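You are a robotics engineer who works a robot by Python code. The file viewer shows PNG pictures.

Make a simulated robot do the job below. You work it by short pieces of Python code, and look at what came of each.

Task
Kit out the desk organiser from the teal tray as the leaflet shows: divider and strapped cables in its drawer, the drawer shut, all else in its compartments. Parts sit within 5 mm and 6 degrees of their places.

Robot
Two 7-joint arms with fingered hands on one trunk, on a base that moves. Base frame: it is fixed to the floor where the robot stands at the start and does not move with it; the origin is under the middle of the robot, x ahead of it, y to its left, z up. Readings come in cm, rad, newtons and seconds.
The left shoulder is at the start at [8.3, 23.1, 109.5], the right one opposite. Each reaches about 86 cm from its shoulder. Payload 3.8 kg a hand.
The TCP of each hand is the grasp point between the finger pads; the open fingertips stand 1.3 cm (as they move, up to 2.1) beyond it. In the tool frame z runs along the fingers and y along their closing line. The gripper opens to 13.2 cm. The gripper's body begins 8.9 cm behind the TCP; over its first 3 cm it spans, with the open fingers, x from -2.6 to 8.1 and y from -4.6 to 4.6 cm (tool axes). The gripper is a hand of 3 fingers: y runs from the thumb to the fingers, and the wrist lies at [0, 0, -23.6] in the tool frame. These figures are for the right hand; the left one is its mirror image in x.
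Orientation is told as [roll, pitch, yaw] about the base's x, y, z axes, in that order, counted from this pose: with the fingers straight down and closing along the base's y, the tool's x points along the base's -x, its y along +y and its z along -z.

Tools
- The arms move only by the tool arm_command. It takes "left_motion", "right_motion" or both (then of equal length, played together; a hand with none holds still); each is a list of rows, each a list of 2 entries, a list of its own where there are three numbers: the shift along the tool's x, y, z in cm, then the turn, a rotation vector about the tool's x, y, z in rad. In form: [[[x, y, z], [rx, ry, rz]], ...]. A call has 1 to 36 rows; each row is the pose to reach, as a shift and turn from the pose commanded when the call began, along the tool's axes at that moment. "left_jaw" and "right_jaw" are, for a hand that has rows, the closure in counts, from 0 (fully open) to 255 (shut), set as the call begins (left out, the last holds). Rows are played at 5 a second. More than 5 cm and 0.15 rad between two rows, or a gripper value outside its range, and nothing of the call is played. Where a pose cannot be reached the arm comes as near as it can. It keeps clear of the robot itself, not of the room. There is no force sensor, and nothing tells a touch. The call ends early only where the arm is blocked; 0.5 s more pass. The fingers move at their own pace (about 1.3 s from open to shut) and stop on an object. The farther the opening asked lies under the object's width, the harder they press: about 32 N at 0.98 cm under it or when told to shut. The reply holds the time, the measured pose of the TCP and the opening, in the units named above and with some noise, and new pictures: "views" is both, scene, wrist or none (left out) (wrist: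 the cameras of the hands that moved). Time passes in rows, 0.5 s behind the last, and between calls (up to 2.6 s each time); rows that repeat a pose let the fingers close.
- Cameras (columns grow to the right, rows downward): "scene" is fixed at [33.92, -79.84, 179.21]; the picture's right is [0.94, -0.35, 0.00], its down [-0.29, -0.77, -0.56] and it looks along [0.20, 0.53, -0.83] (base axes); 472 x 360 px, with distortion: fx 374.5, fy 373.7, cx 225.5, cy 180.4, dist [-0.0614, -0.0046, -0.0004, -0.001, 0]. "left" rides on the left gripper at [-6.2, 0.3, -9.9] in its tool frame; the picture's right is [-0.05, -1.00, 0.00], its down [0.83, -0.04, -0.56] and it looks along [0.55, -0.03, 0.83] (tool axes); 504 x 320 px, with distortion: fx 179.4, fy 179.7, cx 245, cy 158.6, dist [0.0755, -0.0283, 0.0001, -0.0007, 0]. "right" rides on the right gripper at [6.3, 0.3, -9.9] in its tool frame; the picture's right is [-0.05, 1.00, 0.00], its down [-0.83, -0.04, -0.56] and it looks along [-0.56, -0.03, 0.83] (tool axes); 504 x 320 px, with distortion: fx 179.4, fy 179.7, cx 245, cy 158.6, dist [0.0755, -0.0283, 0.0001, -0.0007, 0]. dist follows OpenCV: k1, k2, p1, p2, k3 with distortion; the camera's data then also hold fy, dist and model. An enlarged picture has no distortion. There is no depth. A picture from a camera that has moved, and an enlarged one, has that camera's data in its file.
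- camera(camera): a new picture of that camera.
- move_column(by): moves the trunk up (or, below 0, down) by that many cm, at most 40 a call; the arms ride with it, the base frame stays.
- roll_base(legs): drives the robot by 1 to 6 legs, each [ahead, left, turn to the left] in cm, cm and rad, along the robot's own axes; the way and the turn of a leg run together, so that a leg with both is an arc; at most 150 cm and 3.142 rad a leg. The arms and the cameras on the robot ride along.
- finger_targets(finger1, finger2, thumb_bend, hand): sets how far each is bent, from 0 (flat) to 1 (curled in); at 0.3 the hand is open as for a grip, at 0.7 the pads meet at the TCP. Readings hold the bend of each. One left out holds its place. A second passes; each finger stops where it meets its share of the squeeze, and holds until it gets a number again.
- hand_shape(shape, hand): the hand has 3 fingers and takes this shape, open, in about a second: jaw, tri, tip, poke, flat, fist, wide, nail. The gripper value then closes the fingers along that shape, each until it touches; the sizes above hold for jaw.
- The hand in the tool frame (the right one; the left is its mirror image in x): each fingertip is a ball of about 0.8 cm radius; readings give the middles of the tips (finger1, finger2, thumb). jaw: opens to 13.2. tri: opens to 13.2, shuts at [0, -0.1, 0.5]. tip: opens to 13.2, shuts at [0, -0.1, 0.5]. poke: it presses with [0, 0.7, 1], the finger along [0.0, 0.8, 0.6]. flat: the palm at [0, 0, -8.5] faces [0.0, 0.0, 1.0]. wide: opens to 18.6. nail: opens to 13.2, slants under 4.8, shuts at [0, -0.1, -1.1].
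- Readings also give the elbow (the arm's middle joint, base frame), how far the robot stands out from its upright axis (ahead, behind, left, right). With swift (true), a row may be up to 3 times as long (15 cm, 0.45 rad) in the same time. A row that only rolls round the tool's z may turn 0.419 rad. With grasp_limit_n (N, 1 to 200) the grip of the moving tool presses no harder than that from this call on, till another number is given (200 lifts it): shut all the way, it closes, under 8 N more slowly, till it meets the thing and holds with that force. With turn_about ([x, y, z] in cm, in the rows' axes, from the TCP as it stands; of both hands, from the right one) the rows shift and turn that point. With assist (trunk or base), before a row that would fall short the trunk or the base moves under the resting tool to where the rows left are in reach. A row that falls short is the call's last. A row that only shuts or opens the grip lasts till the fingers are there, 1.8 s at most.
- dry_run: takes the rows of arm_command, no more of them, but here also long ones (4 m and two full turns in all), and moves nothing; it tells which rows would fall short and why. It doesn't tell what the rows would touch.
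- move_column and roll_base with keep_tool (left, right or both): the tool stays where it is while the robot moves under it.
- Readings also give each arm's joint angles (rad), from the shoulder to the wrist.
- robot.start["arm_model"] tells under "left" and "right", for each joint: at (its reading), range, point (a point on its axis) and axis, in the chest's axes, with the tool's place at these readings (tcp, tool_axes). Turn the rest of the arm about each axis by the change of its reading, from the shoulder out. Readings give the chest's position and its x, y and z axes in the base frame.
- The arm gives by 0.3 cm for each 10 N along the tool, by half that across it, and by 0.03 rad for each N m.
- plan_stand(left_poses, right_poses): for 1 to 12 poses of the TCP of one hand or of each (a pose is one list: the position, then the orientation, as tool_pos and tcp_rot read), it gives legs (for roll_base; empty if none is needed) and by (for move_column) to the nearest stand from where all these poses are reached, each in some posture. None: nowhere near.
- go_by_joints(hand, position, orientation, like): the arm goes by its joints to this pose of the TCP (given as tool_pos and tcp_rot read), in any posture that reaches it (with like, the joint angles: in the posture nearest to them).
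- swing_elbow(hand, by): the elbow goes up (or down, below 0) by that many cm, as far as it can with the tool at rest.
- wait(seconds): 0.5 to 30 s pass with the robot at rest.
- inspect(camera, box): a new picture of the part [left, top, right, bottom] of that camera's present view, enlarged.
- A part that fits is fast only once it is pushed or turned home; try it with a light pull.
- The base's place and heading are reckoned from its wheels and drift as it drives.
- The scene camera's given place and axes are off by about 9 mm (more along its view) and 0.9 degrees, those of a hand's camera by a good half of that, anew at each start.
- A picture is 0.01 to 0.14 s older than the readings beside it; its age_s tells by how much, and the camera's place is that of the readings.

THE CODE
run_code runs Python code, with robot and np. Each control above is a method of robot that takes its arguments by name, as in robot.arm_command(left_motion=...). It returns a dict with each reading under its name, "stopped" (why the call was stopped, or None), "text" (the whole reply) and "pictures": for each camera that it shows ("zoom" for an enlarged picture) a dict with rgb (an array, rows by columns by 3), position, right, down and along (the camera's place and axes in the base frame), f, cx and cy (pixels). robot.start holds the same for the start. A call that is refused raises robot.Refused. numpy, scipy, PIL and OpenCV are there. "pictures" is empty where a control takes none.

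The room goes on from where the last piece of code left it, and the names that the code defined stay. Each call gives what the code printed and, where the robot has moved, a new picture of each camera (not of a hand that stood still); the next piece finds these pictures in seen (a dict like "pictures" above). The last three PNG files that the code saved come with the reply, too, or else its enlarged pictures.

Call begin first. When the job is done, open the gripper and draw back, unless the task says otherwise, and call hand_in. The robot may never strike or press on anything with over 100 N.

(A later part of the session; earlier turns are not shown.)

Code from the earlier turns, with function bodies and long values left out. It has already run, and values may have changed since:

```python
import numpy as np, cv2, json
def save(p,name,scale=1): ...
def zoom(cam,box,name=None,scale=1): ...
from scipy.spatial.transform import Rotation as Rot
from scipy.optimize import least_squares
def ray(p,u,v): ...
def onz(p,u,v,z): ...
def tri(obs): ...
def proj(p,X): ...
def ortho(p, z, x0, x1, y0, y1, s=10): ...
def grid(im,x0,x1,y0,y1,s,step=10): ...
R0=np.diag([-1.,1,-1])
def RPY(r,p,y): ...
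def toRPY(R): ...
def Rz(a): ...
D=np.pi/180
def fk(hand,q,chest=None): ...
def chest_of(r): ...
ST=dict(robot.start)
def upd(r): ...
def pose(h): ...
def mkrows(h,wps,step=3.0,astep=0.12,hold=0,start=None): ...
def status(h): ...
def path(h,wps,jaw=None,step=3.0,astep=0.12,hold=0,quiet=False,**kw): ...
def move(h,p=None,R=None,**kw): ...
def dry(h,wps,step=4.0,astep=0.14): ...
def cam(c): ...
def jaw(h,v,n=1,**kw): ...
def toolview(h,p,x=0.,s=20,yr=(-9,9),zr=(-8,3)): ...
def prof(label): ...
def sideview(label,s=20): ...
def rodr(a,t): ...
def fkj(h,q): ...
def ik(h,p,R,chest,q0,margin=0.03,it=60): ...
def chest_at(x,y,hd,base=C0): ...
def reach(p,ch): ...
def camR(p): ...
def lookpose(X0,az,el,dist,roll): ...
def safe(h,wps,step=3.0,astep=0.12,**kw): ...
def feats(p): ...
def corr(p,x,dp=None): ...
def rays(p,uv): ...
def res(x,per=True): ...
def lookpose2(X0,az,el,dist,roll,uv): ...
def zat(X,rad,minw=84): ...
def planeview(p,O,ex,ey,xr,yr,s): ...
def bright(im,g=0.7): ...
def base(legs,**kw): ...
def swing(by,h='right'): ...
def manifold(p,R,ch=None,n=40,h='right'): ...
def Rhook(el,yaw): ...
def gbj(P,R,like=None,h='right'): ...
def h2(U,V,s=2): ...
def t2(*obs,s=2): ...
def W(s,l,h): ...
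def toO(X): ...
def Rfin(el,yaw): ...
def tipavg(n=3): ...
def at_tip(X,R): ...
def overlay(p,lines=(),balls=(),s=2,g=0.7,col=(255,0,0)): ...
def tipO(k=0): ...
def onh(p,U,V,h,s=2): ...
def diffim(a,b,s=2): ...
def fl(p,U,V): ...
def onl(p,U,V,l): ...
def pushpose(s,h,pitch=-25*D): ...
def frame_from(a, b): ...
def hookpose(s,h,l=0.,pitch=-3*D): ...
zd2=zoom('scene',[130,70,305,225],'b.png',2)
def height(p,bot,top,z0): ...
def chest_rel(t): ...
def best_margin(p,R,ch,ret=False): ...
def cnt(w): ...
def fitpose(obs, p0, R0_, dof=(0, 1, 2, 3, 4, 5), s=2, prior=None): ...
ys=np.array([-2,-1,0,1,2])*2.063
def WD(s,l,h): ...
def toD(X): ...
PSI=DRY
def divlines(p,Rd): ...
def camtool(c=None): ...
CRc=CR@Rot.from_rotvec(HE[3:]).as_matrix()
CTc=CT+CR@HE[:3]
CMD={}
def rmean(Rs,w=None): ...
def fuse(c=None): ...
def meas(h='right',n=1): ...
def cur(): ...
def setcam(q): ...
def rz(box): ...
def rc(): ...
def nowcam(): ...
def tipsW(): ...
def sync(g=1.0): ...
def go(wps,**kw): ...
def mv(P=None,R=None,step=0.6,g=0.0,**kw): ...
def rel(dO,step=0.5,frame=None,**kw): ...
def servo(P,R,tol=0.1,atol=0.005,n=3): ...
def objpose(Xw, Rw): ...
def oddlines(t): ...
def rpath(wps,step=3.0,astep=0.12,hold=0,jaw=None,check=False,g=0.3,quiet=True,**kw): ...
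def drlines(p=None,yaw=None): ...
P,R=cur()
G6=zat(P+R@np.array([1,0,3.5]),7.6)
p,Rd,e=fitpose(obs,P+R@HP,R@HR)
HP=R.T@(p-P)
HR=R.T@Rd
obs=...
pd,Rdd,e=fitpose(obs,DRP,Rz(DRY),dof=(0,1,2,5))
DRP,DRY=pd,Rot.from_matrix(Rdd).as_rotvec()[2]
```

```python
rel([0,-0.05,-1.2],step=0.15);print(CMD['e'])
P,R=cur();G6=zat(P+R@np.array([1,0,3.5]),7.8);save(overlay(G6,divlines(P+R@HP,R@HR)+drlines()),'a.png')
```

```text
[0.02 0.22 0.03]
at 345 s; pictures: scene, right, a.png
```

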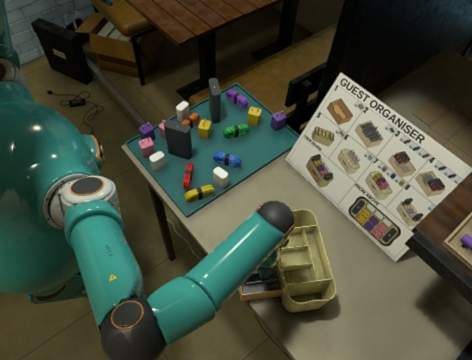

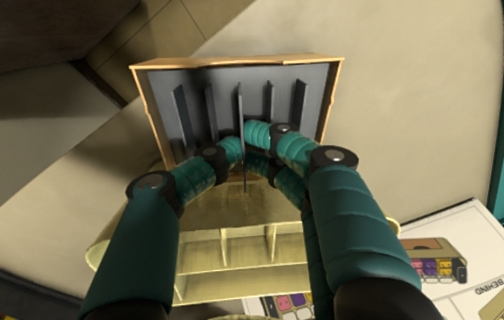

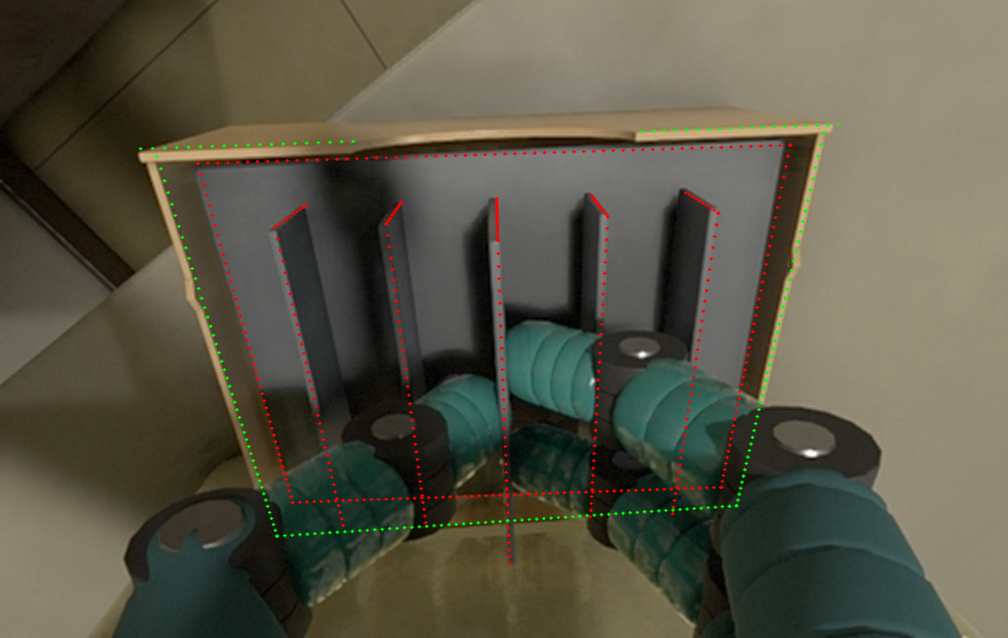

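```python
DRP[2]=87.92
P,R=cur();hc=toD(P+R@(HP+HR@np.array([0,0,-3.77])))[2];print(hc)
rel([0,-0.03,-(hc-0.45)],step=0.25);print(CMD['e'])
P,R=cur();print(toD(P+R@(HP+HR@np.array([0,0,-3.77]))))
G6=zat(P+R@np.array([1,0,2.5]),8);save(overlay(G6,divlines(P+R@HP,R@HR)+drlines()),'a.png')
```

```text
4.077090307493847
[ 0.05  0.1  -0.04]
[ 0.09 -0.17  0.39]
at 348 s; pictures: scene, right, a.png
```

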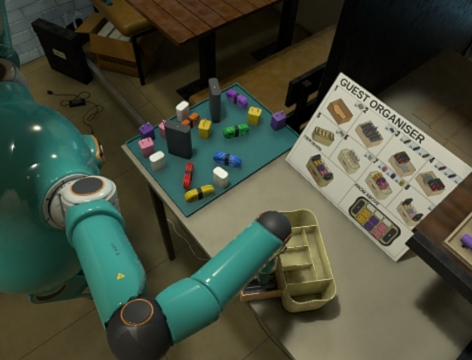

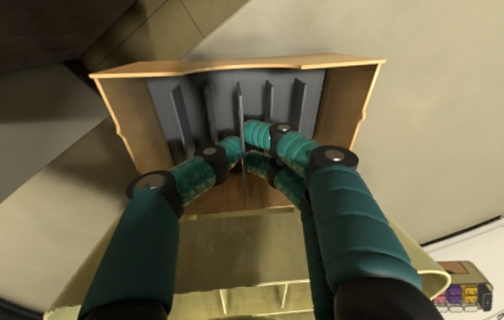

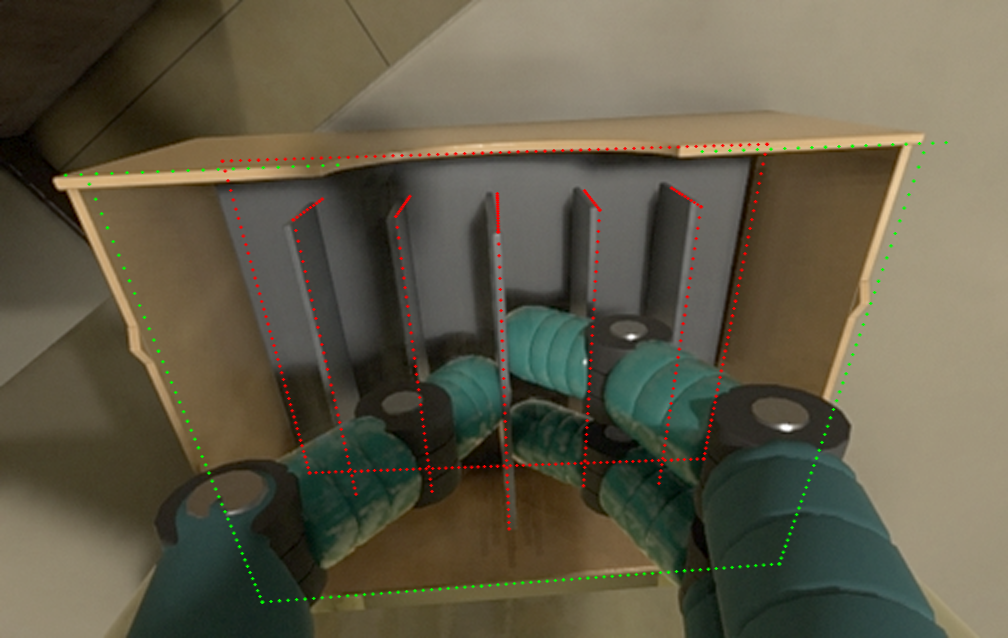

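```python
jaw('right',cnt(1.3));print(ST['right_gripper_width'])
rel([0,0,2.5],step=0.6);rel([0,0,8],step=2)
jaw('right',0);sync(0.7)
go([(WD(1.0,0,14.5),RPY(0,0.05,PSI))]);meas();V6=zat(WD(0.8,0,4),7.3);save(overlay(V6,drlines()),'a.png')
```

```text
1.36
at 355 s; pictures: scene, right, a.png
```

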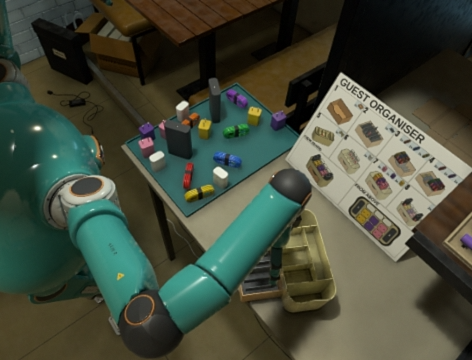

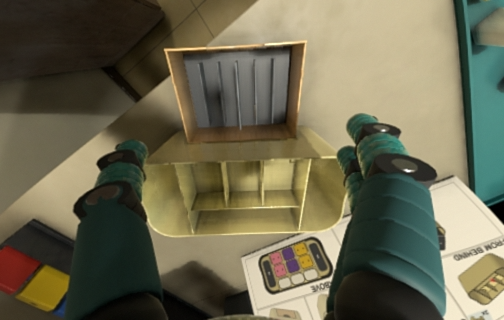

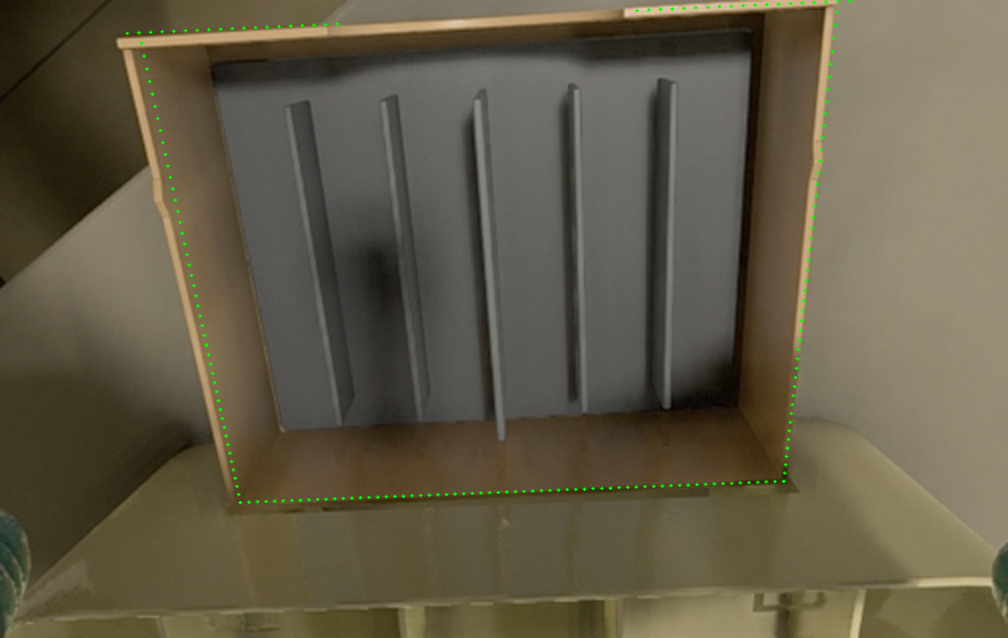

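```python
obs=[(V6,(-4.85,-6.56,5.2),117,39),(V6,(-4.85,6.56,5.2),835,2),(V6,(4.69,-6.41,5),238,503),(V6,(4.69,6.41,5),786,482),(V6,(4.69,6.41,.15),740,407),(V6,(-4.69,6.41,.15),765,13),(V6,(-4.69,-6.41,.15),206,46)]
pd,Rdd,e=fitpose(obs,DRP,Rz(DRY),dof=(0,1,2,5));DRP,DRY=pd,Rot.from_matrix(Rdd).as_rotvec()[2];print(e,DRP,DRY/D)
obs=[(V6,(-4.44,-6.2,-3.77),212,63),(V6,(-4.44,6.2,-3.77),753,29),(V6,(4.44,-6.2,-3.77),282,431)]
for y,a,b in zip(ys,[(289,107),(384,100),(477,101),(577,89),(674,84)],[(339,424),(420,421),(501,439),(584,413),(667,408)]):
    t=0 if y==0 else -1.57;obs+=[(V6,(-3.57,y,t),*a),(V6,(3.57,y,t),*b)]
p,Rd,e=fitpose(obs,WD(0,0,4.1),Rz(DRY));print(e,toD(p),Rot.from_matrix(Rz(-DRY)@Rd).as_rotvec()/D)
DIVP=toD(p);DIVY=Rot.from_matrix(Rz(-DRY)@Rd).as_rotvec()[2]
print('cav',toD(onz(V6,*h2(224,513),DRP[2]+5.55)),toD(onz(V6,*h2(801,490),DRP[2]+5.55)))
go([(WD(-2,10,19),RPY(0,0,PSI)),((47,-21,108),RPY(0,0.1,0))]);meas()
T1=rz([90,0,400,197]);save(bright(T1['rgb']),'a.png',2)
```

```text
1.309264233645693 [ 53.38 -50.9   87.92] -12.110901467412893
0.39670091745293856 [ 0.06 -0.1   4.25] [ 0.27 -0.4   0.18]
cav [ 4.6  -6.56  5.55] [4.73 6.77 5.55]
at 358 s; pictures: scene, right, a.png
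```

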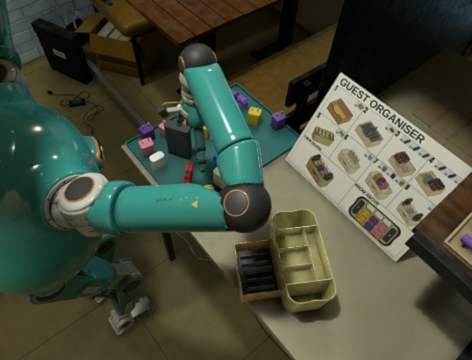

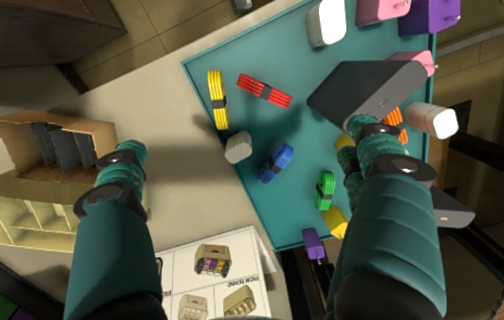

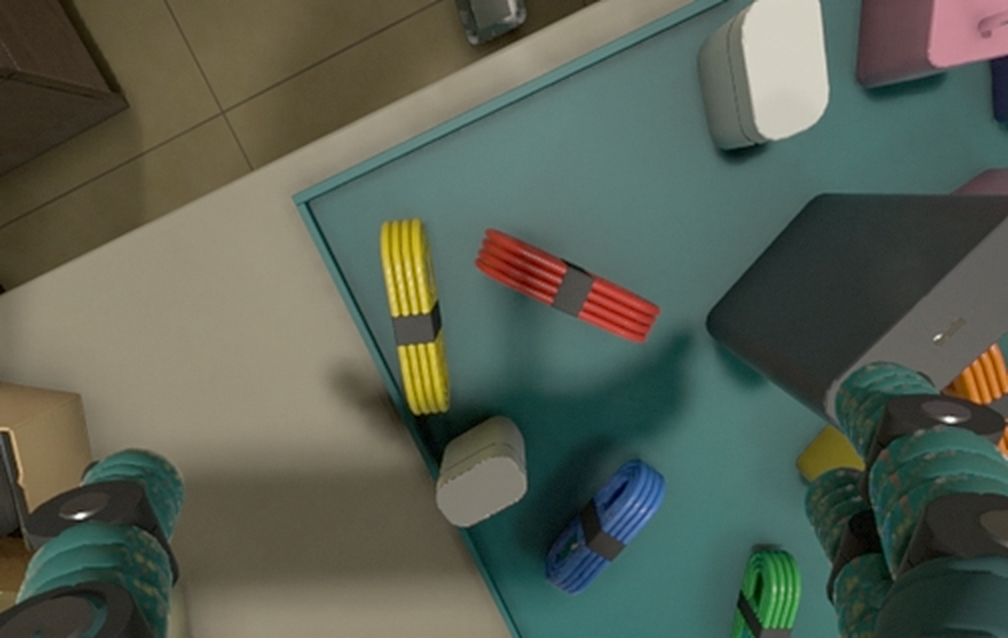

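```python
from scipy.spatial import ConvexHull
ZT=88.30
def m_cable(L,T,H,e=0.17):
    pts=[]
    for sx in (-1,1):
      for a in np.linspace(-np.pi/2,np.pi/2,13):
        for sy in (-1,1):
          for b in (0,0.5,1.0,1.57):
            r=H/2-e+e*np.cos(b);pts.append((sx*(L/2-H/2+r*np.cos(a)),sy*(T/2-e+e*np.sin(b)),H/2+r*np.sin(a)))
    return np.array(pts)
def m_box(L,T,H,r=0.5,e=0.1):
    pts=[]
    for sx in (-1,1):
      for sy in (-1,1):
        for a in np.linspace(0,np.pi/2,7):
          for zz,ins in ((0,e),(e*.3,e*.3),(e,0),(H-e,0),(H-e*.3,e*.3),(H,e)):
            pts.append((sx*(L/2-r+(r-ins)*np.cos(a)),sy*(T/2-r+(r-ins)*np.sin(a)),zz))
    return np.array(pts)
def hand_caps(tips):
    # capsules in tool frame: (a,b,r)
    out=[]
    for k,t in enumerate(np.array(tips,float)):
        y=abs(t[1]) if k<2 else -t[1]
        if k<2:
            ys_=[0.0,1.55,3.1,7.45];y=t[1]
            pip=(np.interp(y,ys_,[3.85,4.65,5.4,6.0]),np.interp(y,ys_,[-4.3,-4.5,-4.8,-5.1]));dip=(np.interp(y,ys_,[1.8,3.15,4.45,7.15]),np.interp(y,ys_,[-1.1,-1.2,-1.35,-1.7]));b=(3.15,-9.3);sg=1;rr=(1.0,0.87,0.76)
        else:
            ys_=[0.0,1.55,3.36,7.53]
            pip=(np.interp(y,ys_,[4.2,4.95,5.75,6.1]),np.interp(y,ys_,[-4.4,-4.75,-5.25,-5.4]));dip=(np.interp(y,ys_,[1.65,2.95,4.4,7.55]),np.interp(y,ys_,[-1.85,-1.95,-2.05,-2.15]));b=(2.95,-9.2);sg=-1;rr=(1.15,0.95,0.84)
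        x=(1.2,-1.2,0)[k];J=[np.array([x,sg*p[0],p[1]]) for p in (b,pip,dip)]+[t]
        out+=[(J[i],J[i+1],rr[i]) for i in range(3)]
        out+=[(J[1]+[-.3,0,0],J[1]+[.3,0,0],rr[0]),(J[2]+[-.3,0,0],J[2]+[.3,0,0],rr[1])]
    return out
def hand_spheres(tips,body=True):
    S_=[]
    for a,b,r in hand_caps(tips):
        for f in np.linspace(0,1,max(2,int(np.linalg.norm(b-a)/0.35)+1)): S_.append((*(a+(b-a)*f),r))
    if body:
        S_+=[(0,y,z,2.8) for y in (-2,0,2) for z in (-11.3,-14)]+[(6.2,y,-11.0,2.1) for y in (-0.5,0.5)]+[(0,0,z,5) for z in (-19,-24)]
    return np.array(S_)
def tips_for(w): return [(1.2,w/2+0.76-0.03,0.5),(-1.2,w/2+0.76-0.03,0.5),(0,-(w/2+0.84+0.03),0.4)]
def fingermask(p,grow=0.25):
    m=np.zeros(p['rgb'].shape[:2],np.uint8)
    if 'P' not in p: return m>0
    for x,y,z,r in hand_spheres(p.get('tips',ST['right_fingertips']),False):
        X=p['P']+p['R']@np.array([x,y,z]);d=X-p['position'];n=np.linalg.norm(d);d/=n
        e1=np.cross(d,[0.3,0.1,1]);e1/=np.linalg.norm(e1);e2=np.cross(d,e1);a=np.linspace(0,6.28,12)[:,None]
        C=X+(r+grow)*(np.cos(a)*e1+np.sin(a)*e2)
        if ((C-p['position'])@p['along']).min()<1: continue
        cv2.fillConvexPoly(m,np.clip(proj(p,C),-4000,4000).astype(np.int32),1)
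    return m>0
_setcam=setcam
def setcam(q):
    P,R=cur();q=dict(q);Rc=R@CRc;q['position']=P+R@CTc;q['right'],q['down'],q['along']=Rc.T;q['P']=P;q['R']=R;q['tips']=np.array(ST['right_fingertips']);return q
def featimg(p,kind):
    im=cv2.GaussianBlur(p['rgb'].astype(np.float32),(0,0),0.6)+4
    s=im.sum(2,keepdims=True);c=im/s
    wl=0.035 if kind=='chroma' else 0.16
    return np.dstack([c,wl*np.log(s[...,0])]).astype(np.float32)
def silh(p,X,n=64):
    uv=proj(p,X);h=ConvexHull(uv).vertices;poly=uv[h];seg=np.roll(poly,-1,0)-poly;ln=np.linalg.norm(seg,axis=1);cs=np.r_[0,np.cumsum(ln)]
    t=(np.arange(n)+.5)/n*cs[-1];i=np.searchsorted(cs,t)-1;f=(t-cs[i])/ln[i]
    pts=poly[i]+seg[i]*f[:,None];nr=np.c_[seg[i,1],-seg[i,0]]/ln[i][:,None]
    if (nr*(pts-poly.mean(0))).sum()<0:nr=-nr
    return pts,nr,h[i],h[(i+1)%len(h)],f,poly
def edges_on(p,X,rng,kind,n=64):
    key='F'+kind
    if key not in p: p[key]=featimg(p,kind);p['fm']=fingermask(p)
    pts,nr,i0,i1,f,poly=silh(p,X,n);d=(X.mean(0)-p['position'])@p['along'];ppc=p['f']/d
    Rr=max(3.5,rng*ppc);k=max(2,int(round(min(0.12*ppc,5))));ts=np.arange(-int(Rr)-k-1,int(Rr)+k+2);tg=np.c_[-nr[:,1],nr[:,0]]
    prof=0
    for o in (-1.5,0,1.5):
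        U=(pts[:,None,:]+ts[None,:,None]*nr[:,None,:]+o*tg[:,None,:]).astype(np.float32);prof=prof+cv2.remap(p[key],U[...,0],U[...,1],cv2.INTER_LINEAR,borderMode=cv2.BORDER_REPLICATE)/3
    U=(pts[:,None,:]+ts[None,:,None]*nr[:,None,:]).astype(np.float32);Hh,Ww=p['fm'].shape
    bad=(cv2.remap(p['fm'].astype(np.float32),U[...,0],U[...,1],cv2.INTER_NEAREST)>0)|(U[...,0]<1)|(U[...,1]<1)|(U[...,0]>Ww-2)|(U[...,1]>Hh-2)
    m=np.zeros((Hh,Ww),np.uint8);c=poly.mean(0);cv2.fillConvexPoly(m,(c+(poly-c)*0.7).astype(np.int32),1);m=(m>0)&~p['fm']
    if m.sum()<20: return None
    fg=np.median(p[key][m],0);out=[]
    for j in range(n):
        pr=prof[j];cs=np.vstack([np.zeros(4),np.cumsum(pr,0)]);idx=np.arange(k,len(ts)-k+1)
        a=(cs[idx]-cs[idx-k])/k;b=(cs[idx+k]-cs[idx])/k
        sc=np.linalg.norm(a-b,axis=1)
        if kind=='chroma': sc=np.minimum(sc,1.5*np.maximum(0,np.linalg.norm(b-fg,axis=1)-np.linalg.norm(a-fg,axis=1)))
        tt=ts[idx]-0.5;sc=sc*np.exp(-0.5*(tt/(0.9*Rr))**2);q=int(np.argmax(sc))
        if q==0 or q==len(sc)-1 or bad[j,max(0,idx[q]-k-1):idx[q]+k+1].any() or bad[j,len(ts)//2] or sc[q]<0.025: continue
        den=sc[q-1]-2*sc[q]+sc[q+1];t=tt[q]+(0.5*(sc[q-1]-sc[q+1])/den if den<0 else 0)
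        out.append((i0[j],i1[j],f[j],*(pts[j]+t*nr[j]),*nr[j],1/ppc))
    return np.array(out) if len(out)>5 else None
def silfit(pics,mf,dims,p0,R0_,dof=(0,1,5),fitdims=(),rngs=(0.8,0.5,0.3,0.18,0.12),kind='chroma',prior=(1,1,1,.2,.2,.3),pivot=None):
    dof=list(dof);fd=list(fitdims);x=np.zeros(len(dof)+len(fd));pv=np.zeros(3) if pivot is None else np.array(pivot,float);M0=mf(*dims)
    def T(x):
        v=np.zeros(6);v[dof]=x[:len(dof)];dm=np.array(dims,float);dm[fd]+=x[len(dof):]
        R=R0_@Rot.from_rotvec(v[3:]).as_matrix();p=p0+R0_@(v[:3]+pv)-R@pv;return p,R,dm,p+(mf(*dm) if fd else M0)@R.T
    for rng in rngs:
        X=T(x)[3];E=[edges_on(p,X,rng,kind) for p in pics]
        def f(x):
            X=T(x)[3];out=[]
            for p,e in zip(pics,E):
                if e is None: continue
                uv=proj(p,X[e[:,0].astype(int)]*(1-e[:,2:3])+X[e[:,1].astype(int)]*e[:,2:3]);out.append(((uv-e[:,3:5])*e[:,5:7]).sum(1)*e[:,7]/0.04)
            return np.concatenate(out+[x[:len(dof)]/np.array(prior)[dof],x[len(dof):]/0.5])
        r=least_squares(f,x,loss='cauchy',f_scale=max(1,rng*5));x=r.x
    p,R,dm,X=T(x)
    return dict(p=p,R=R,dims=dm,X=X,E=E,res=float(np.median(np.abs(r.fun))*0.04),n=[0 if e is None else len(e) for e in E],yaw=float(np.arctan2(R[1,0],R[0,0])),x=x)
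def showfit(pics,fits,s=1.0,crop=True,size=330):
    ims=[]
    for i,p in enumerate(pics):
        im=cv2.resize(bright(p['rgb']),None,fx=2,fy=2,interpolation=cv2.INTER_CUBIC);pl=[]
        for F_ in fits:
            poly=silh(p,F_['X'])[5]*2+.5;pl.append(poly);cv2.polylines(im,[(poly*8).astype(np.int32)],True,(255,255,255),1,cv2.LINE_AA,3)
            if F_['E'][i] is not None:
                for u,v in F_['E'][i][:,3:5]*2+.5: cv2.circle(im,(int(u),int(v)),2,(255,0,255),-1)
        if crop:
            pl=np.vstack(pl);c=(pl.min(0)+pl.max(0))/2;r=(pl.max(0)-pl.min(0)).max()/2*1.25+10
            im=cv2.warpAffine(im,np.array([[size/2/r,0,size/2-c[0]*size/2/r],[0,size/2/r,size/2-c[1]*size/2/r]]),(size,size),flags=cv2.INTER_AREA)
        ims.append(im)
    return np.hstack(ims)
ya=zat((46.5,-23,90),5);ra=zat((45.5,-15.5,90),5)
go([((46,-21,106),RPY(0,0,-65*D))]);meas();yb=zat((46.5,-23,90),5);rb=zat((45.5,-15.5,90),5)
c=onz(T1,*h2(416,328),91.2);Fy=silfit([ya,yb],m_cable,(7.4,1.6,3.0),np.r_[c[:2],ZT],Rz(3*D),dof=(0,1,2,5),fitdims=(0,1,2))
c=onz(T1,*h2(572,290),91.2);Fr=silfit([ra,rb],m_cable,(7.4,1.6,3.0),np.r_[c[:2],ZT],Rz(68*D),dof=(0,1,2,5),fitdims=(0,1,2))
for F_ in (Fy,Fr): print(F_['p'],F_['yaw']/D,F_['dims'],F_['res'],F_['n'])
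save(np.vstack([showfit([ya,yb],[Fy],size=400),showfit([ra,rb],[Fr],size=400)]),'a.png')
```

```text
[ 46.83 -24.98  88.68] 2.8259023895889808 [8.42 1.64 3.76] 0.00765942020394496 [64, 64]
[ 45.68 -18.18  88.39] 64.21510634106005 [8.32 1.62 3.79] 0.011476820508646993 [64, 52]
at 361 s; pictures: scene, right, a.png
```

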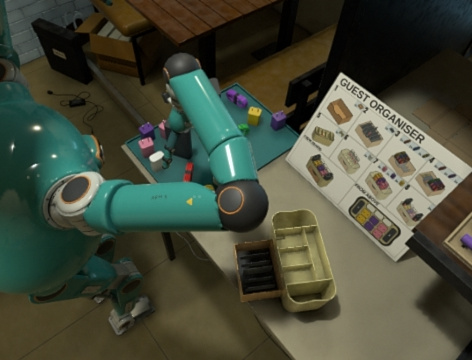

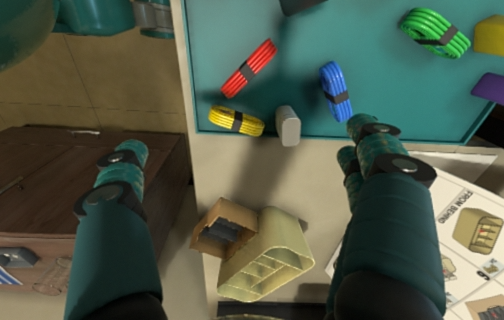

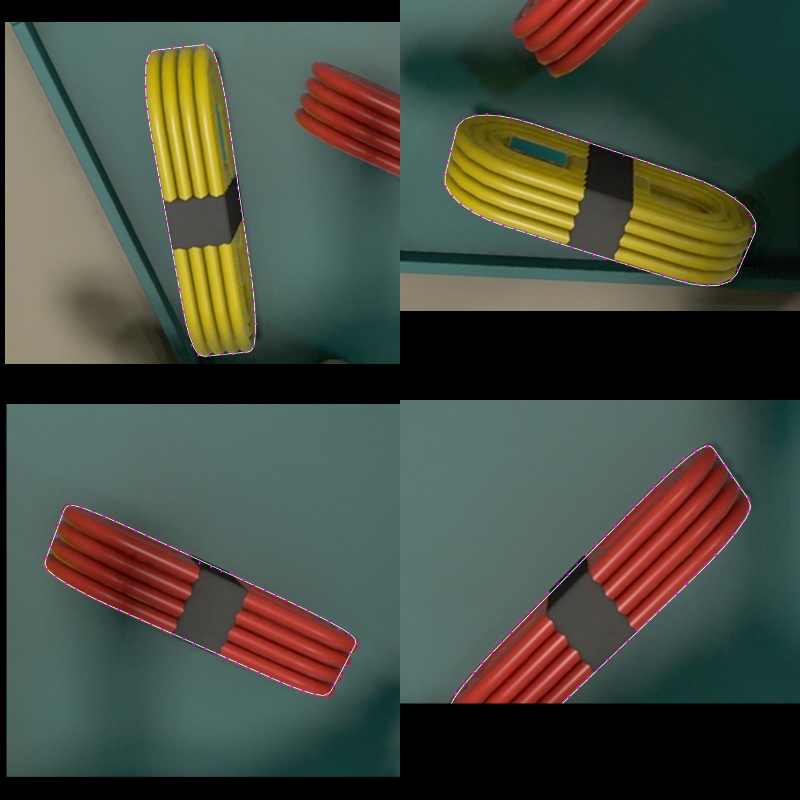

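```python
Fy=silfit([ya,yb],m_cable,(8.4,1.63,3.8),np.r_[Fy['p'][:2],88.35],Rz(Fy['yaw']),fitdims=(0,1,2),rngs=(.3,.15,.12))
Fr=silfit([ra,rb],m_cable,(8.4,1.63,3.8),np.r_[Fr['p'][:2],88.35],Rz(Fr['yaw']),fitdims=(0,1,2),rngs=(.3,.15,.12))
for F_ in (Fy,Fr): print(F_['p'],F_['yaw']/D,F_['dims'],F_['res'],F_['n'])
off=(Fy['p']-onz(zd2,*h2(390,550),92.2)+Fr['p']-onz(zd2,*h2(339,471),92.2))/2;off[2]=0;print(off)
def guess(c,a,b,z,dz=0):
    A,B=onz(zd2,*h2(*a),z+dz),onz(zd2,*h2(*b),z+dz);return np.r_[(onz(zd2,*h2(*c),z)+off)[:2],88.35],np.arctan2(*(B-A)[1::-1])
G=dict(caseA=guess((194,398),(165,410),(225,385),93.5),caseB=guess((486,474),(458,455),(514,494),93.5),caseC=guess((311,166),(286,178),(337,153),93.5),
pink1=guess((146,338),(127,322),(156,313),93.3,1.5),purple1=guess((146,272),(130,260),(155,245),93.3,1.5),pink2=guess((236,258),(130,260),(155,245),93.3,1.5),yellow1=guess((415,255),(410,246),(418,226),93.3,1.5),yellow2=guess((642,193),(632,172),(659,180),93.3,1.5),purple2=guess((755,213),(746,202),(770,190),93.3,1.5),
bank1=guess((288,260),(231,241),(346,280),100.5),bank2=guess((460,78),(452,42),(467,114),100.5),
cblue=guess((518,396),(455,397),(581,425),92.2),cgreen=guess((558,265),(498,283),(618,268),92.2),cpurple=guess((562,115),(520,103),(605,152),92.2),corange=guess((347,228),(310,255),(385,208),92.2))
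for k,v in G.items(): print(k,v[0][:2],round(v[1]/D))
SV=[]
for P,R in [((42,-6,113),RPY(0,0.1,-20*D)),((52,3,113),RPY(0,0.1,-60*D)),((62,0,113),RPY(0,0.05,20*D))]:
    go([(P,R)]);meas();SV.append(rz([20,0,484,295]))
save(np.vstack([bright(v['rgb']) for v in SV]),'a.png',1.4)
```

```text
[ 46.85 -25.01  88.35] 2.8634951532466255 [8.48 1.58 4.08] 0.012588189383903497 [64, 64]
[ 45.68 -18.18  88.35] 64.21485393218047 [8.33 1.61 3.88] 0.010594583252819105 [64, 52]
[ 0.03 -0.7   0.  ]
caseA [ 38.55 -10.49] 9
caseB [ 53.94 -22.53] -61
caseC [51.45  6.83] 15
pink1 [36.86 -4.39] 3
purple1 [38.21  1.27] 22
pink2 [44.23  0.39] 22
yellow1 [55.68 -3.56] 55
yellow2 [72.38 -3.52] -43
purple2 [78.96 -8.  ] 13
bank1 [46.34 -7.67] -44
bank2 [61.83  4.22] -101
cblue [ 58.29 -16.54] -36
cgreen [64.83 -6.84] -11
cpurple [70.46  6.82] -60
corange [52.33  1.47] 22
at 369 s; pictures: scene, right, a.png
```

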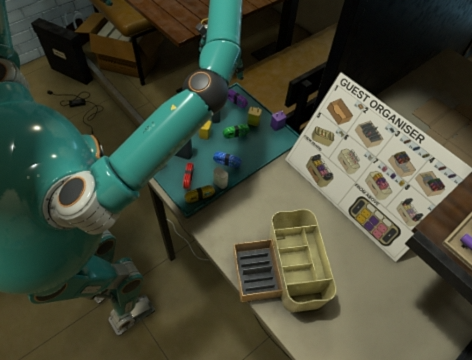

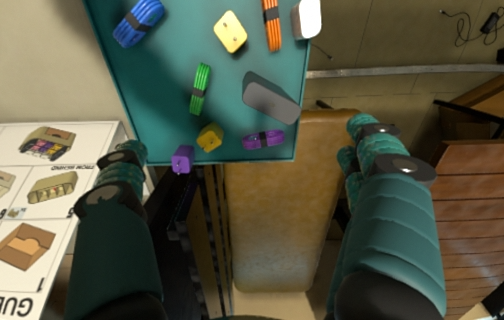

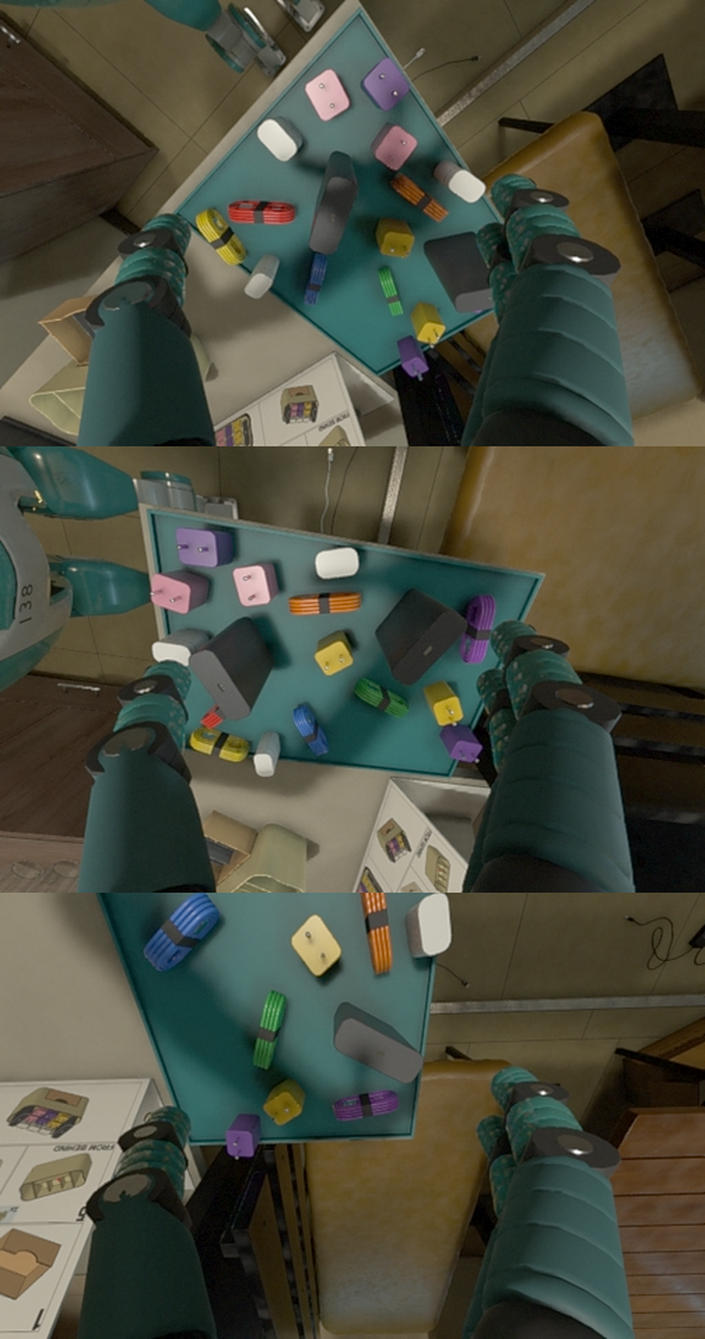

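```python
G['pink2']=(G['pink2'][0],-55*D)
m_chg=lambda L,T,H:m_box(L,T,H,0.55,0.12)
m_case=lambda L,T,H:m_box(L,T,H,1.05,0.25)
m_bank=lambda L,T,H:m_box(L,T,H,0.85,0.15)
KIND={'case':(m_case,(4.15,2.5,5.0),'lum'),'bank':(m_bank,(7.4,2.7,11.5),'lum'),'chg':(m_chg,(3.77,3.22,4.8),'chroma'),'cab':(m_cable,(8.35,1.62,3.85),'chroma')}
def kind_of(k): return 'case' if k.startswith('case') else 'bank' if k.startswith('bank') else 'cab' if k.startswith('c') else 'chg'
OBJ={'cyellow':Fy,'cred':Fr}
for k,(p0,y0) in G.items():
    mf,dm,kd=KIND[kind_of(k)]
    pics=[v for v in SV if (lambda uv:0<uv[0]<504 and 0<uv[1]<319)(proj(v,p0+[0,0,2])[0])]
    F_=silfit(pics,mf,dm,p0,Rz(y0),rngs=(1.2,0.8,0.6),kind=kd)
    F_=silfit(pics,mf,dm,F_['p'],F_['R'],fitdims=(0,1,2),rngs=(0.7,0.5,0.4,0.3),kind=kd);OBJ[k]=F_
    print(k,F_['p'][:2],round(F_['yaw']/D,1),F_['dims'],round(F_['res'],3),F_['n'])
ims=[]
for p in SV[:2]:
    im=cv2.resize(bright(p['rgb']),None,fx=3,fy=3,interpolation=cv2.INTER_CUBIC)
    for k,F_ in OBJ.items(): cv2.polylines(im,[((silh(p,F_['X'])[5]*3+1)*8).astype(np.int32)],True,(255,255,255),1,cv2.LINE_AA,3)
    ims.append(im[60:780,280:1180])
save(ims[0],'a.png');save(ims[1],'b.png')
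```

```text
caseA [ 38.45 -11.21] 27.5 [4.16 2.84 5.74] 0.057 [62, 47]
caseB [ 53.85 -22.65] -61.4 [4.24 2.73 5.52] 0.027 [64, 64]
caseC [50.95  5.85] 35.2 [4.24 2.57 5.96] 0.051 [58, 64, 56]
pink1 [36.7  -4.91] 9.4 [3.94 3.45 5.18] 0.058 [64, 64]
purple1 [38.11  0.77] 22.4 [3.78 3.34 4.95] 0.03 [64, 58]
pink2 [44.15 -0.19] -56.5 [3.91 3.35 5.27] 0.043 [64, 64]
yellow1 [55.43 -3.59] 56.3 [4.05 3.26 4.75] 0.049 [64, 64, 64]
yellow2 [72.26 -3.27] -41.0 [3.83 3.33 5.08] 0.059 [64, 64, 64]
purple2 [78.88 -7.43] 16.7 [3.96 3.32 5.36] 0.088 [64, 63, 64]
bank1 [45.93 -8.28] -41.3 [ 7.44  2.79 12.4 ] 0.033 [63, 59]
bank2 [61.01  3.78] -98.9 [ 7.6   2.64 12.62] 0.029 [34, 64, 64]
cblue [ 58.12 -16.51] -37.7 [8.66 1.96 3.4 ] 0.05 [64, 62, 53]
cgreen [64.51 -6.77] -3.1 [8.47 1.88 3.61] 0.038 [64, 64, 61]
cpurple [69.86  6.86] -61.1 [8.46 1.62 4.  ] 0.038 [11, 50, 64]
corange [51.73  1.29] 31.6 [8.22 1.54 4.27] 0.04 [64, 64, 44]
at 369 s; pictures: a.png, b.png
```

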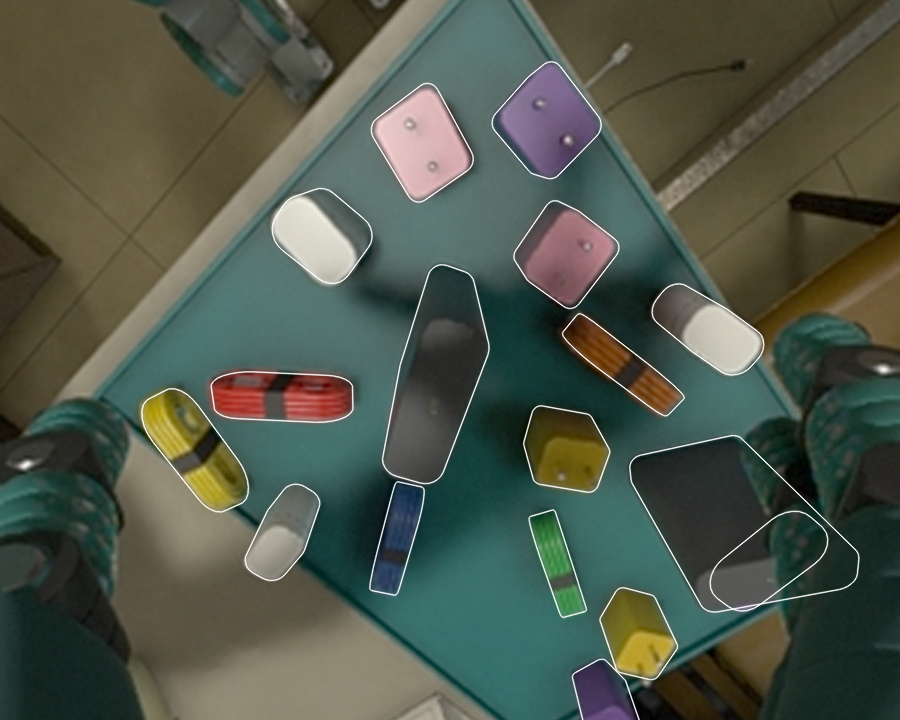

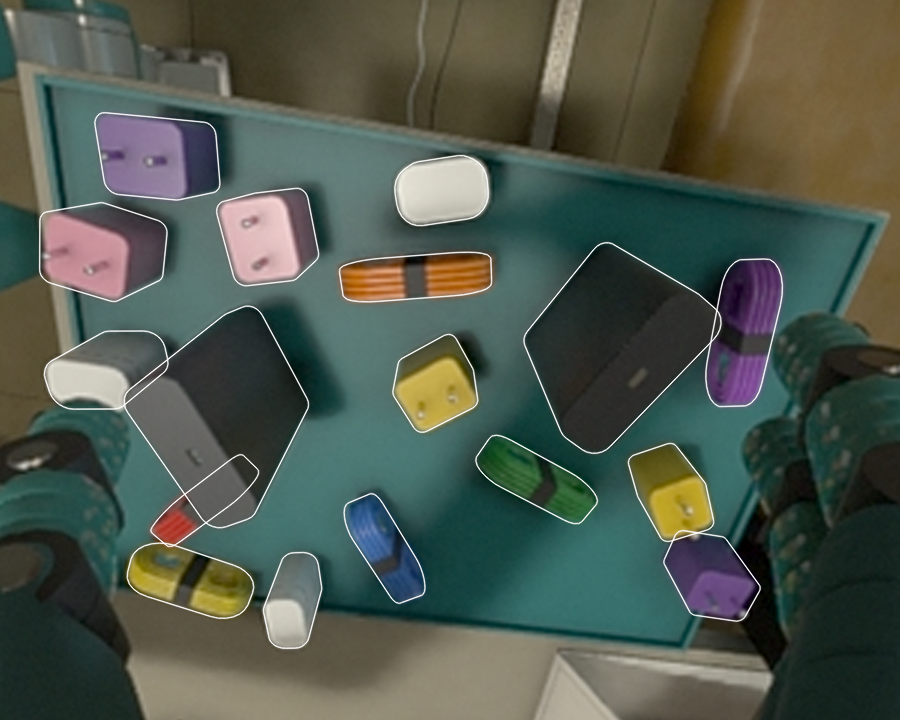

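```python
KIND={'case':(m_case,(4.2,2.65,5.7),'lum'),'bank':(m_bank,(7.5,2.7,12.5),'lum'),'chg':(m_chg,(3.85,3.3,5.0),'chroma'),'cab':(m_cable,(8.35,1.62,3.9),'chroma')}
RAD={'case':1.05,'bank':0.85,'chg':0.55,'cab':0.1}
def sd_box(X,p,R,dm,r):
    q=(X-p)@R;a=np.abs(q[:,:2])-(np.array(dm[:2])/2-r);d2=np.linalg.norm(np.maximum(a,0),axis=1)+np.minimum(a.max(1),0)-r;dz=np.abs(q[:,2]-dm[2]/2)-dm[2]/2
    return np.hypot(np.maximum(d2,0),np.maximum(dz,0))+np.minimum(np.maximum(d2,dz),0)
def sd_obj(X,k,p,R):
    kk=kind_of(k);dm=KIND[kk][1];d=sd_box(X,p,R,dm,RAD[kk])
    if kk=='chg':
        for sx in (-.95,.95): d=np.minimum(d,sd_box(X,p+R@np.array([sx,0,dm[2]]),R,(0.4,0.4,1.7),0.2))
    return d
def clearance(P,R,w,skip=(),lift=(0,1,2,3,5,7,10),objs=None):
    Sx=hand_spheres(tips_for(w));best=(99,None)
    for dz in lift:
        X=P+[0,0,dz]+Sx[:,:3]@R.T
        for k,F_ in (objs or OBJ).items():
            if k in skip: continue
            d=(sd_obj(X,k,F_['p'],F_['R'])-Sx[:,3]).min()
            if d<best[0]:best=(round(float(d),2),k)
    return best
def wrap(a): return (a+np.pi)%(2*np.pi)-np.pi
def grasp_pose(k,flip=0,off=0,c=0.6,across=False,roll=0,pitch=0):
    F_=OBJ[k];H=KIND[kind_of(k)][1][2];yaw=F_['yaw']+np.pi*flip+(np.pi/2 if across else 0)
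    R=RPY(roll,pitch,wrap(yaw));return F_['p']+Rz(yaw)@np.array([off,0,H-c])-R@np.array([0,0,0.45]),R
gone=[]
for k in ['cyellow','cblue','corange','cgreen','cpurple','cred']:
    for flip in (0,1):
        print(k,round(wrap(OBJ[k]['yaw']+np.pi*flip)/D),[clearance(*grasp_pose(k,flip,off),2.6,skip=gone+[k]) for off in (-1.6,-0.8,0,0.8,1.6)])
    gone.append(k)
```

```text
cyellow 3 [(-0.34, 'cred'), (-0.5, 'cred'), (0.09, 'cred'), (0.54, 'cred'), (1.06, 'cred')]
cyellow -177 [(2.31, 'cred'), (1.76, 'cred'), (1.12, 'cred'), (0.45, 'cred'), (-0.23, 'cred')]
cblue -38 [(1.23, 'caseB'), (1.05, 'caseB'), (1.07, 'caseB'), (1.28, 'caseB'), (1.57, 'caseB')]
cblue 142 [(1.04, 'caseB'), (0.91, 'caseB'), (1.0, 'caseB'), (1.04, 'caseB'), (0.91, 'caseB')]
corange 32 [(-1.03, 'caseC'), (-1.51, 'caseC'), (-1.5, 'caseC'), (-1.45, 'caseC'), (-1.51, 'caseC')]
corange -148 [(-1.14, 'caseC'), (-1.15, 'caseC'), (-0.92, 'caseC'), (-0.7, 'caseC'), (0.06, 'caseC')]
cgreen -3 [(0.8, 'bank2'), (1.13, 'bank2'), (1.62, 'bank2'), (2.08, 'yellow2'), (1.29, 'yellow2')]
cgreen 177 [(2.49, 'yellow2'), (2.89, 'bank2'), (2.19, 'bank2'), (1.53, 'bank2'), (0.95, 'bank2')]
cpurple -61 [(0.48, 'bank2'), (0.97, 'bank2'), (1.46, 'bank2'), (1.96, 'bank2'), (2.45, 'bank2')]
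cpurple 119 [(2.13, 'bank2'), (1.64, 'bank2'), (1.15, 'bank2'), (0.68, 'bank2'), (0.39, 'bank2')]
cred 64 [(2.56, 'caseB'), (2.37, 'caseB'), (2.31, 'caseB'), (2.4, 'caseB'), (2.61, 'caseB')]
cred -116 [(0.15, 'bank1'), (0.18, 'bank1'), (0.35, 'bank1'), (0.72, 'bank1'), (1.23, 'bank1')]
at 369 s; pictures: none, as the robot has not moved
```

```python
def refit(k,pics,rngs=(0.5,0.3,0.18,0.12),**kw):
    mf,dm,kd=KIND[kind_of(k)];F_=silfit(pics,mf,dm,OBJ[k]['p'],OBJ[k]['R'],rngs=rngs,kind=kd,**kw)
    print(' refit',k,'d',F_['p']-OBJ[k]['p'],'dyaw',round(wrap(F_['yaw']-OBJ[k]['yaw'])/D,1),'res',round(F_['res'],3),F_['n'],F_['dims'] if 'fitdims' in kw else '');return F_
def turn_to(P,R,z=None,sign=None):
    # travel at height z, turning about the vertical the way joint 7 allows
    p0,R0_=CMD['p'],CMD['R'];z=z or max(p0[2],P[2]);y0=toRPY(R0_)[2];y1=toRPY(R)[2];dy=wrap(y1-y0)
    az=lambda p:np.arctan2(*(p[:2]-fk('right',ST['right_joint angles'],chest_of(ST))[2][1][:2])[::-1])
    j7=ST['right_joint angles'][6];pred=lambda d:j7-d+wrap(az(P)-az(p0))
    if abs(pred(dy-2*np.pi*np.sign(dy)))<abs(pred(dy)): dy-=2*np.pi*np.sign(dy)
    wps=[]
    if z-p0[2]>0.3: wps.append((np.r_[p0[:2],z],None))
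    n=int(max(1,np.ceil(abs(dy)/(60*D))));r0,r1=toRPY(R0_),toRPY(R)
    for i in range(1,n+1):
        f=i/n;wps.append((np.r_[p0[:2]+(P[:2]-p0[:2])*f,z],RPY(r0[0]+(r1[0]-r0[0])*f,r0[1]+(r1[1]-r0[1])*f,y0+dy*f)))
    if z-P[2]>0.3: wps.append((P,R))
    rows=mkrows('right',wps,3.0,0.14,start=(p0,R0_))
    if len(rows)<=36: go(wps,astep=0.14)
    else:
        for w in wps: go([w],astep=0.14)
PK={}
def approach(k,w,ztravel=106,view=6.5,**g):
    P,R=grasp_pose(k,**g);H=KIND[kind_of(k)][1][2];rad=max(KIND[kind_of(k)][1])*0.62+0.5
    jaw('right',cnt(w+2.5))
    turn_to(P+[0,0,max(view,ztravel-P[2])],R,z=max(ztravel,P[2]+view));meas()
    if ztravel-P[2]>view+1: pass
    a=zat(OBJ[k]['p']+[0,0,H/2],rad);OBJ[k]=refit(k,[a],rngs=(0.8,0.5,0.3,0.18));P,R=grasp_pose(k,**g)
    jaw('right',cnt(w));go([(P+[0,0,view],R),(P+[0,0,2.6],R,1.2)]);meas()
    b=zat(OBJ[k]['p']+[0,0,H/2],rad+0.6);OBJ[k]=refit(k,[a,b]);P,R=grasp_pose(k,**g)
    print(' clearance',clearance(P,R,w,skip=gone+[k]))
    sync(0.5);servo(P+[0,0,1.6],R,tol=0.12,n=2);mv(P,R,step=0.5);print(' at grasp err',cur()[0]-P)
    if np.linalg.norm(cur()[0]-P)>0.17: sync(0.7);servo(P,R,tol=0.12,n=2)
    PK.update(k=k,P=P,R=R,a=a,b=b,g=g,rad=rad)
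    print(' tips in object',np.array([(t-OBJ[k]['p'])@OBJ[k]['R'] for t in tipsW()]).round(2).tolist())
    return showfit([a,b],[OBJ[k]],size=360)
gone=[]
save(approach('cyellow',2.7,flip=0,off=1.0),'a.png')
```

```text
refit cyellow d [-0.03 -0.05  0.  ] dyaw 0.2 res 0.02 [64] 
 refit cyellow d [-0.01 -0.04  0.  ] dyaw 0.1 res 0.025 [64, 64] 
 clearance (0.64, 'cred')
servo err [-0.04 -0.02  0.04] 0.21 n 0
 at grasp err [-0.04  0.04 -0.01]
 tips in object [[-0.25, 2.16, 3.18], [2.14, 2.27, 3.32], [0.95, -2.27, 3.39]]
at 380 s; pictures: scene, right, a.png
```

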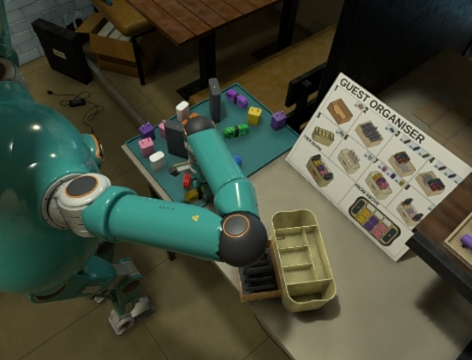

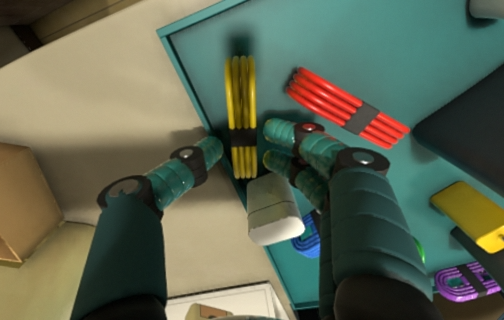

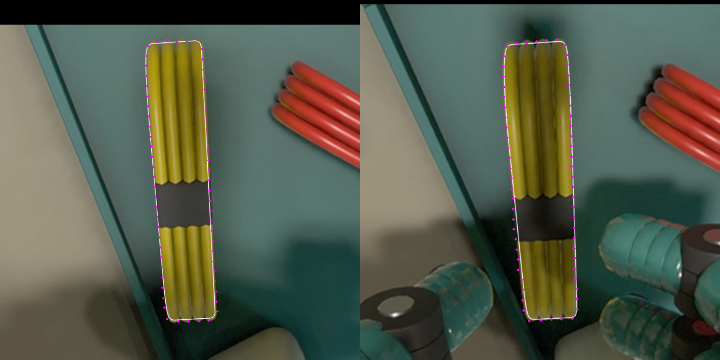

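```python
def inhand(first=False,prior=(.25,.25,.12,.05,.04,.05),rngs=(0.3,0.18,0.12,0.1),verbose=True,pic=None):
    global HP,HR
    k=PK['k'];mf,dm,kd=KIND[kind_of(k)];P,R=cur();p=P+R@HP;Ro=R@HR
    z=pic or zat(p+Ro@np.array([0,0,dm[2]*0.6]),PK['rad']+0.3)
    pv=HR.T@(np.array([0,0,0.45])-HP)
    F_=silfit([z],mf,dm,p,Ro,dof=range(6),rngs=rngs,kind=kd,prior=prior,pivot=pv)
    HP=R.T@(F_['p']-P);HR=R.T@F_['R']
    if verbose: print(' inhand change',F_['x'][:3],F_['x'][3:]/D,'res',round(F_['res'],3),F_['n'],'w',ST['right_gripper_width'])
    PK['z']=z;PK['F']=F_;return showfit([z],[F_],size=360)
def grab(force=10,up=6.0):
    global HP,HR
    k=PK['k'];jaw('right',255,grasp_limit_n=force);P,R=meas();print(' width',ST['right_gripper_width'],ST['right_fingertips'])
    HP=R.T@(OBJ[k]['p']-P);HR=R.T@OBJ[k]['R']
    mv(CMD['p']+[0,0,1.2],step=0.4);mv(CMD['p']+[0,0,up-1.2],step=1.5);meas();gone.append(k)
    return inhand(rngs=(0.5,0.3,0.18,0.12))
save(grab(),'a.png');print(HP,Rot.from_matrix(R0@HR).as_rotvec()/D)
```

```text
width 1.28 [[1.2, 1.38, 0.5], [-1.2, 1.38, 0.52], [-0.01, -1.46, 0.36]]
 inhand change [-0.07  0.05  0.01] [-1.37  0.41  0.27] res 0.009 [45] w 1.27
[ 1.08 -0.07  3.73] [-1.32  0.62  0.16]
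at 384 s; pictures: scene, right, a.png
```

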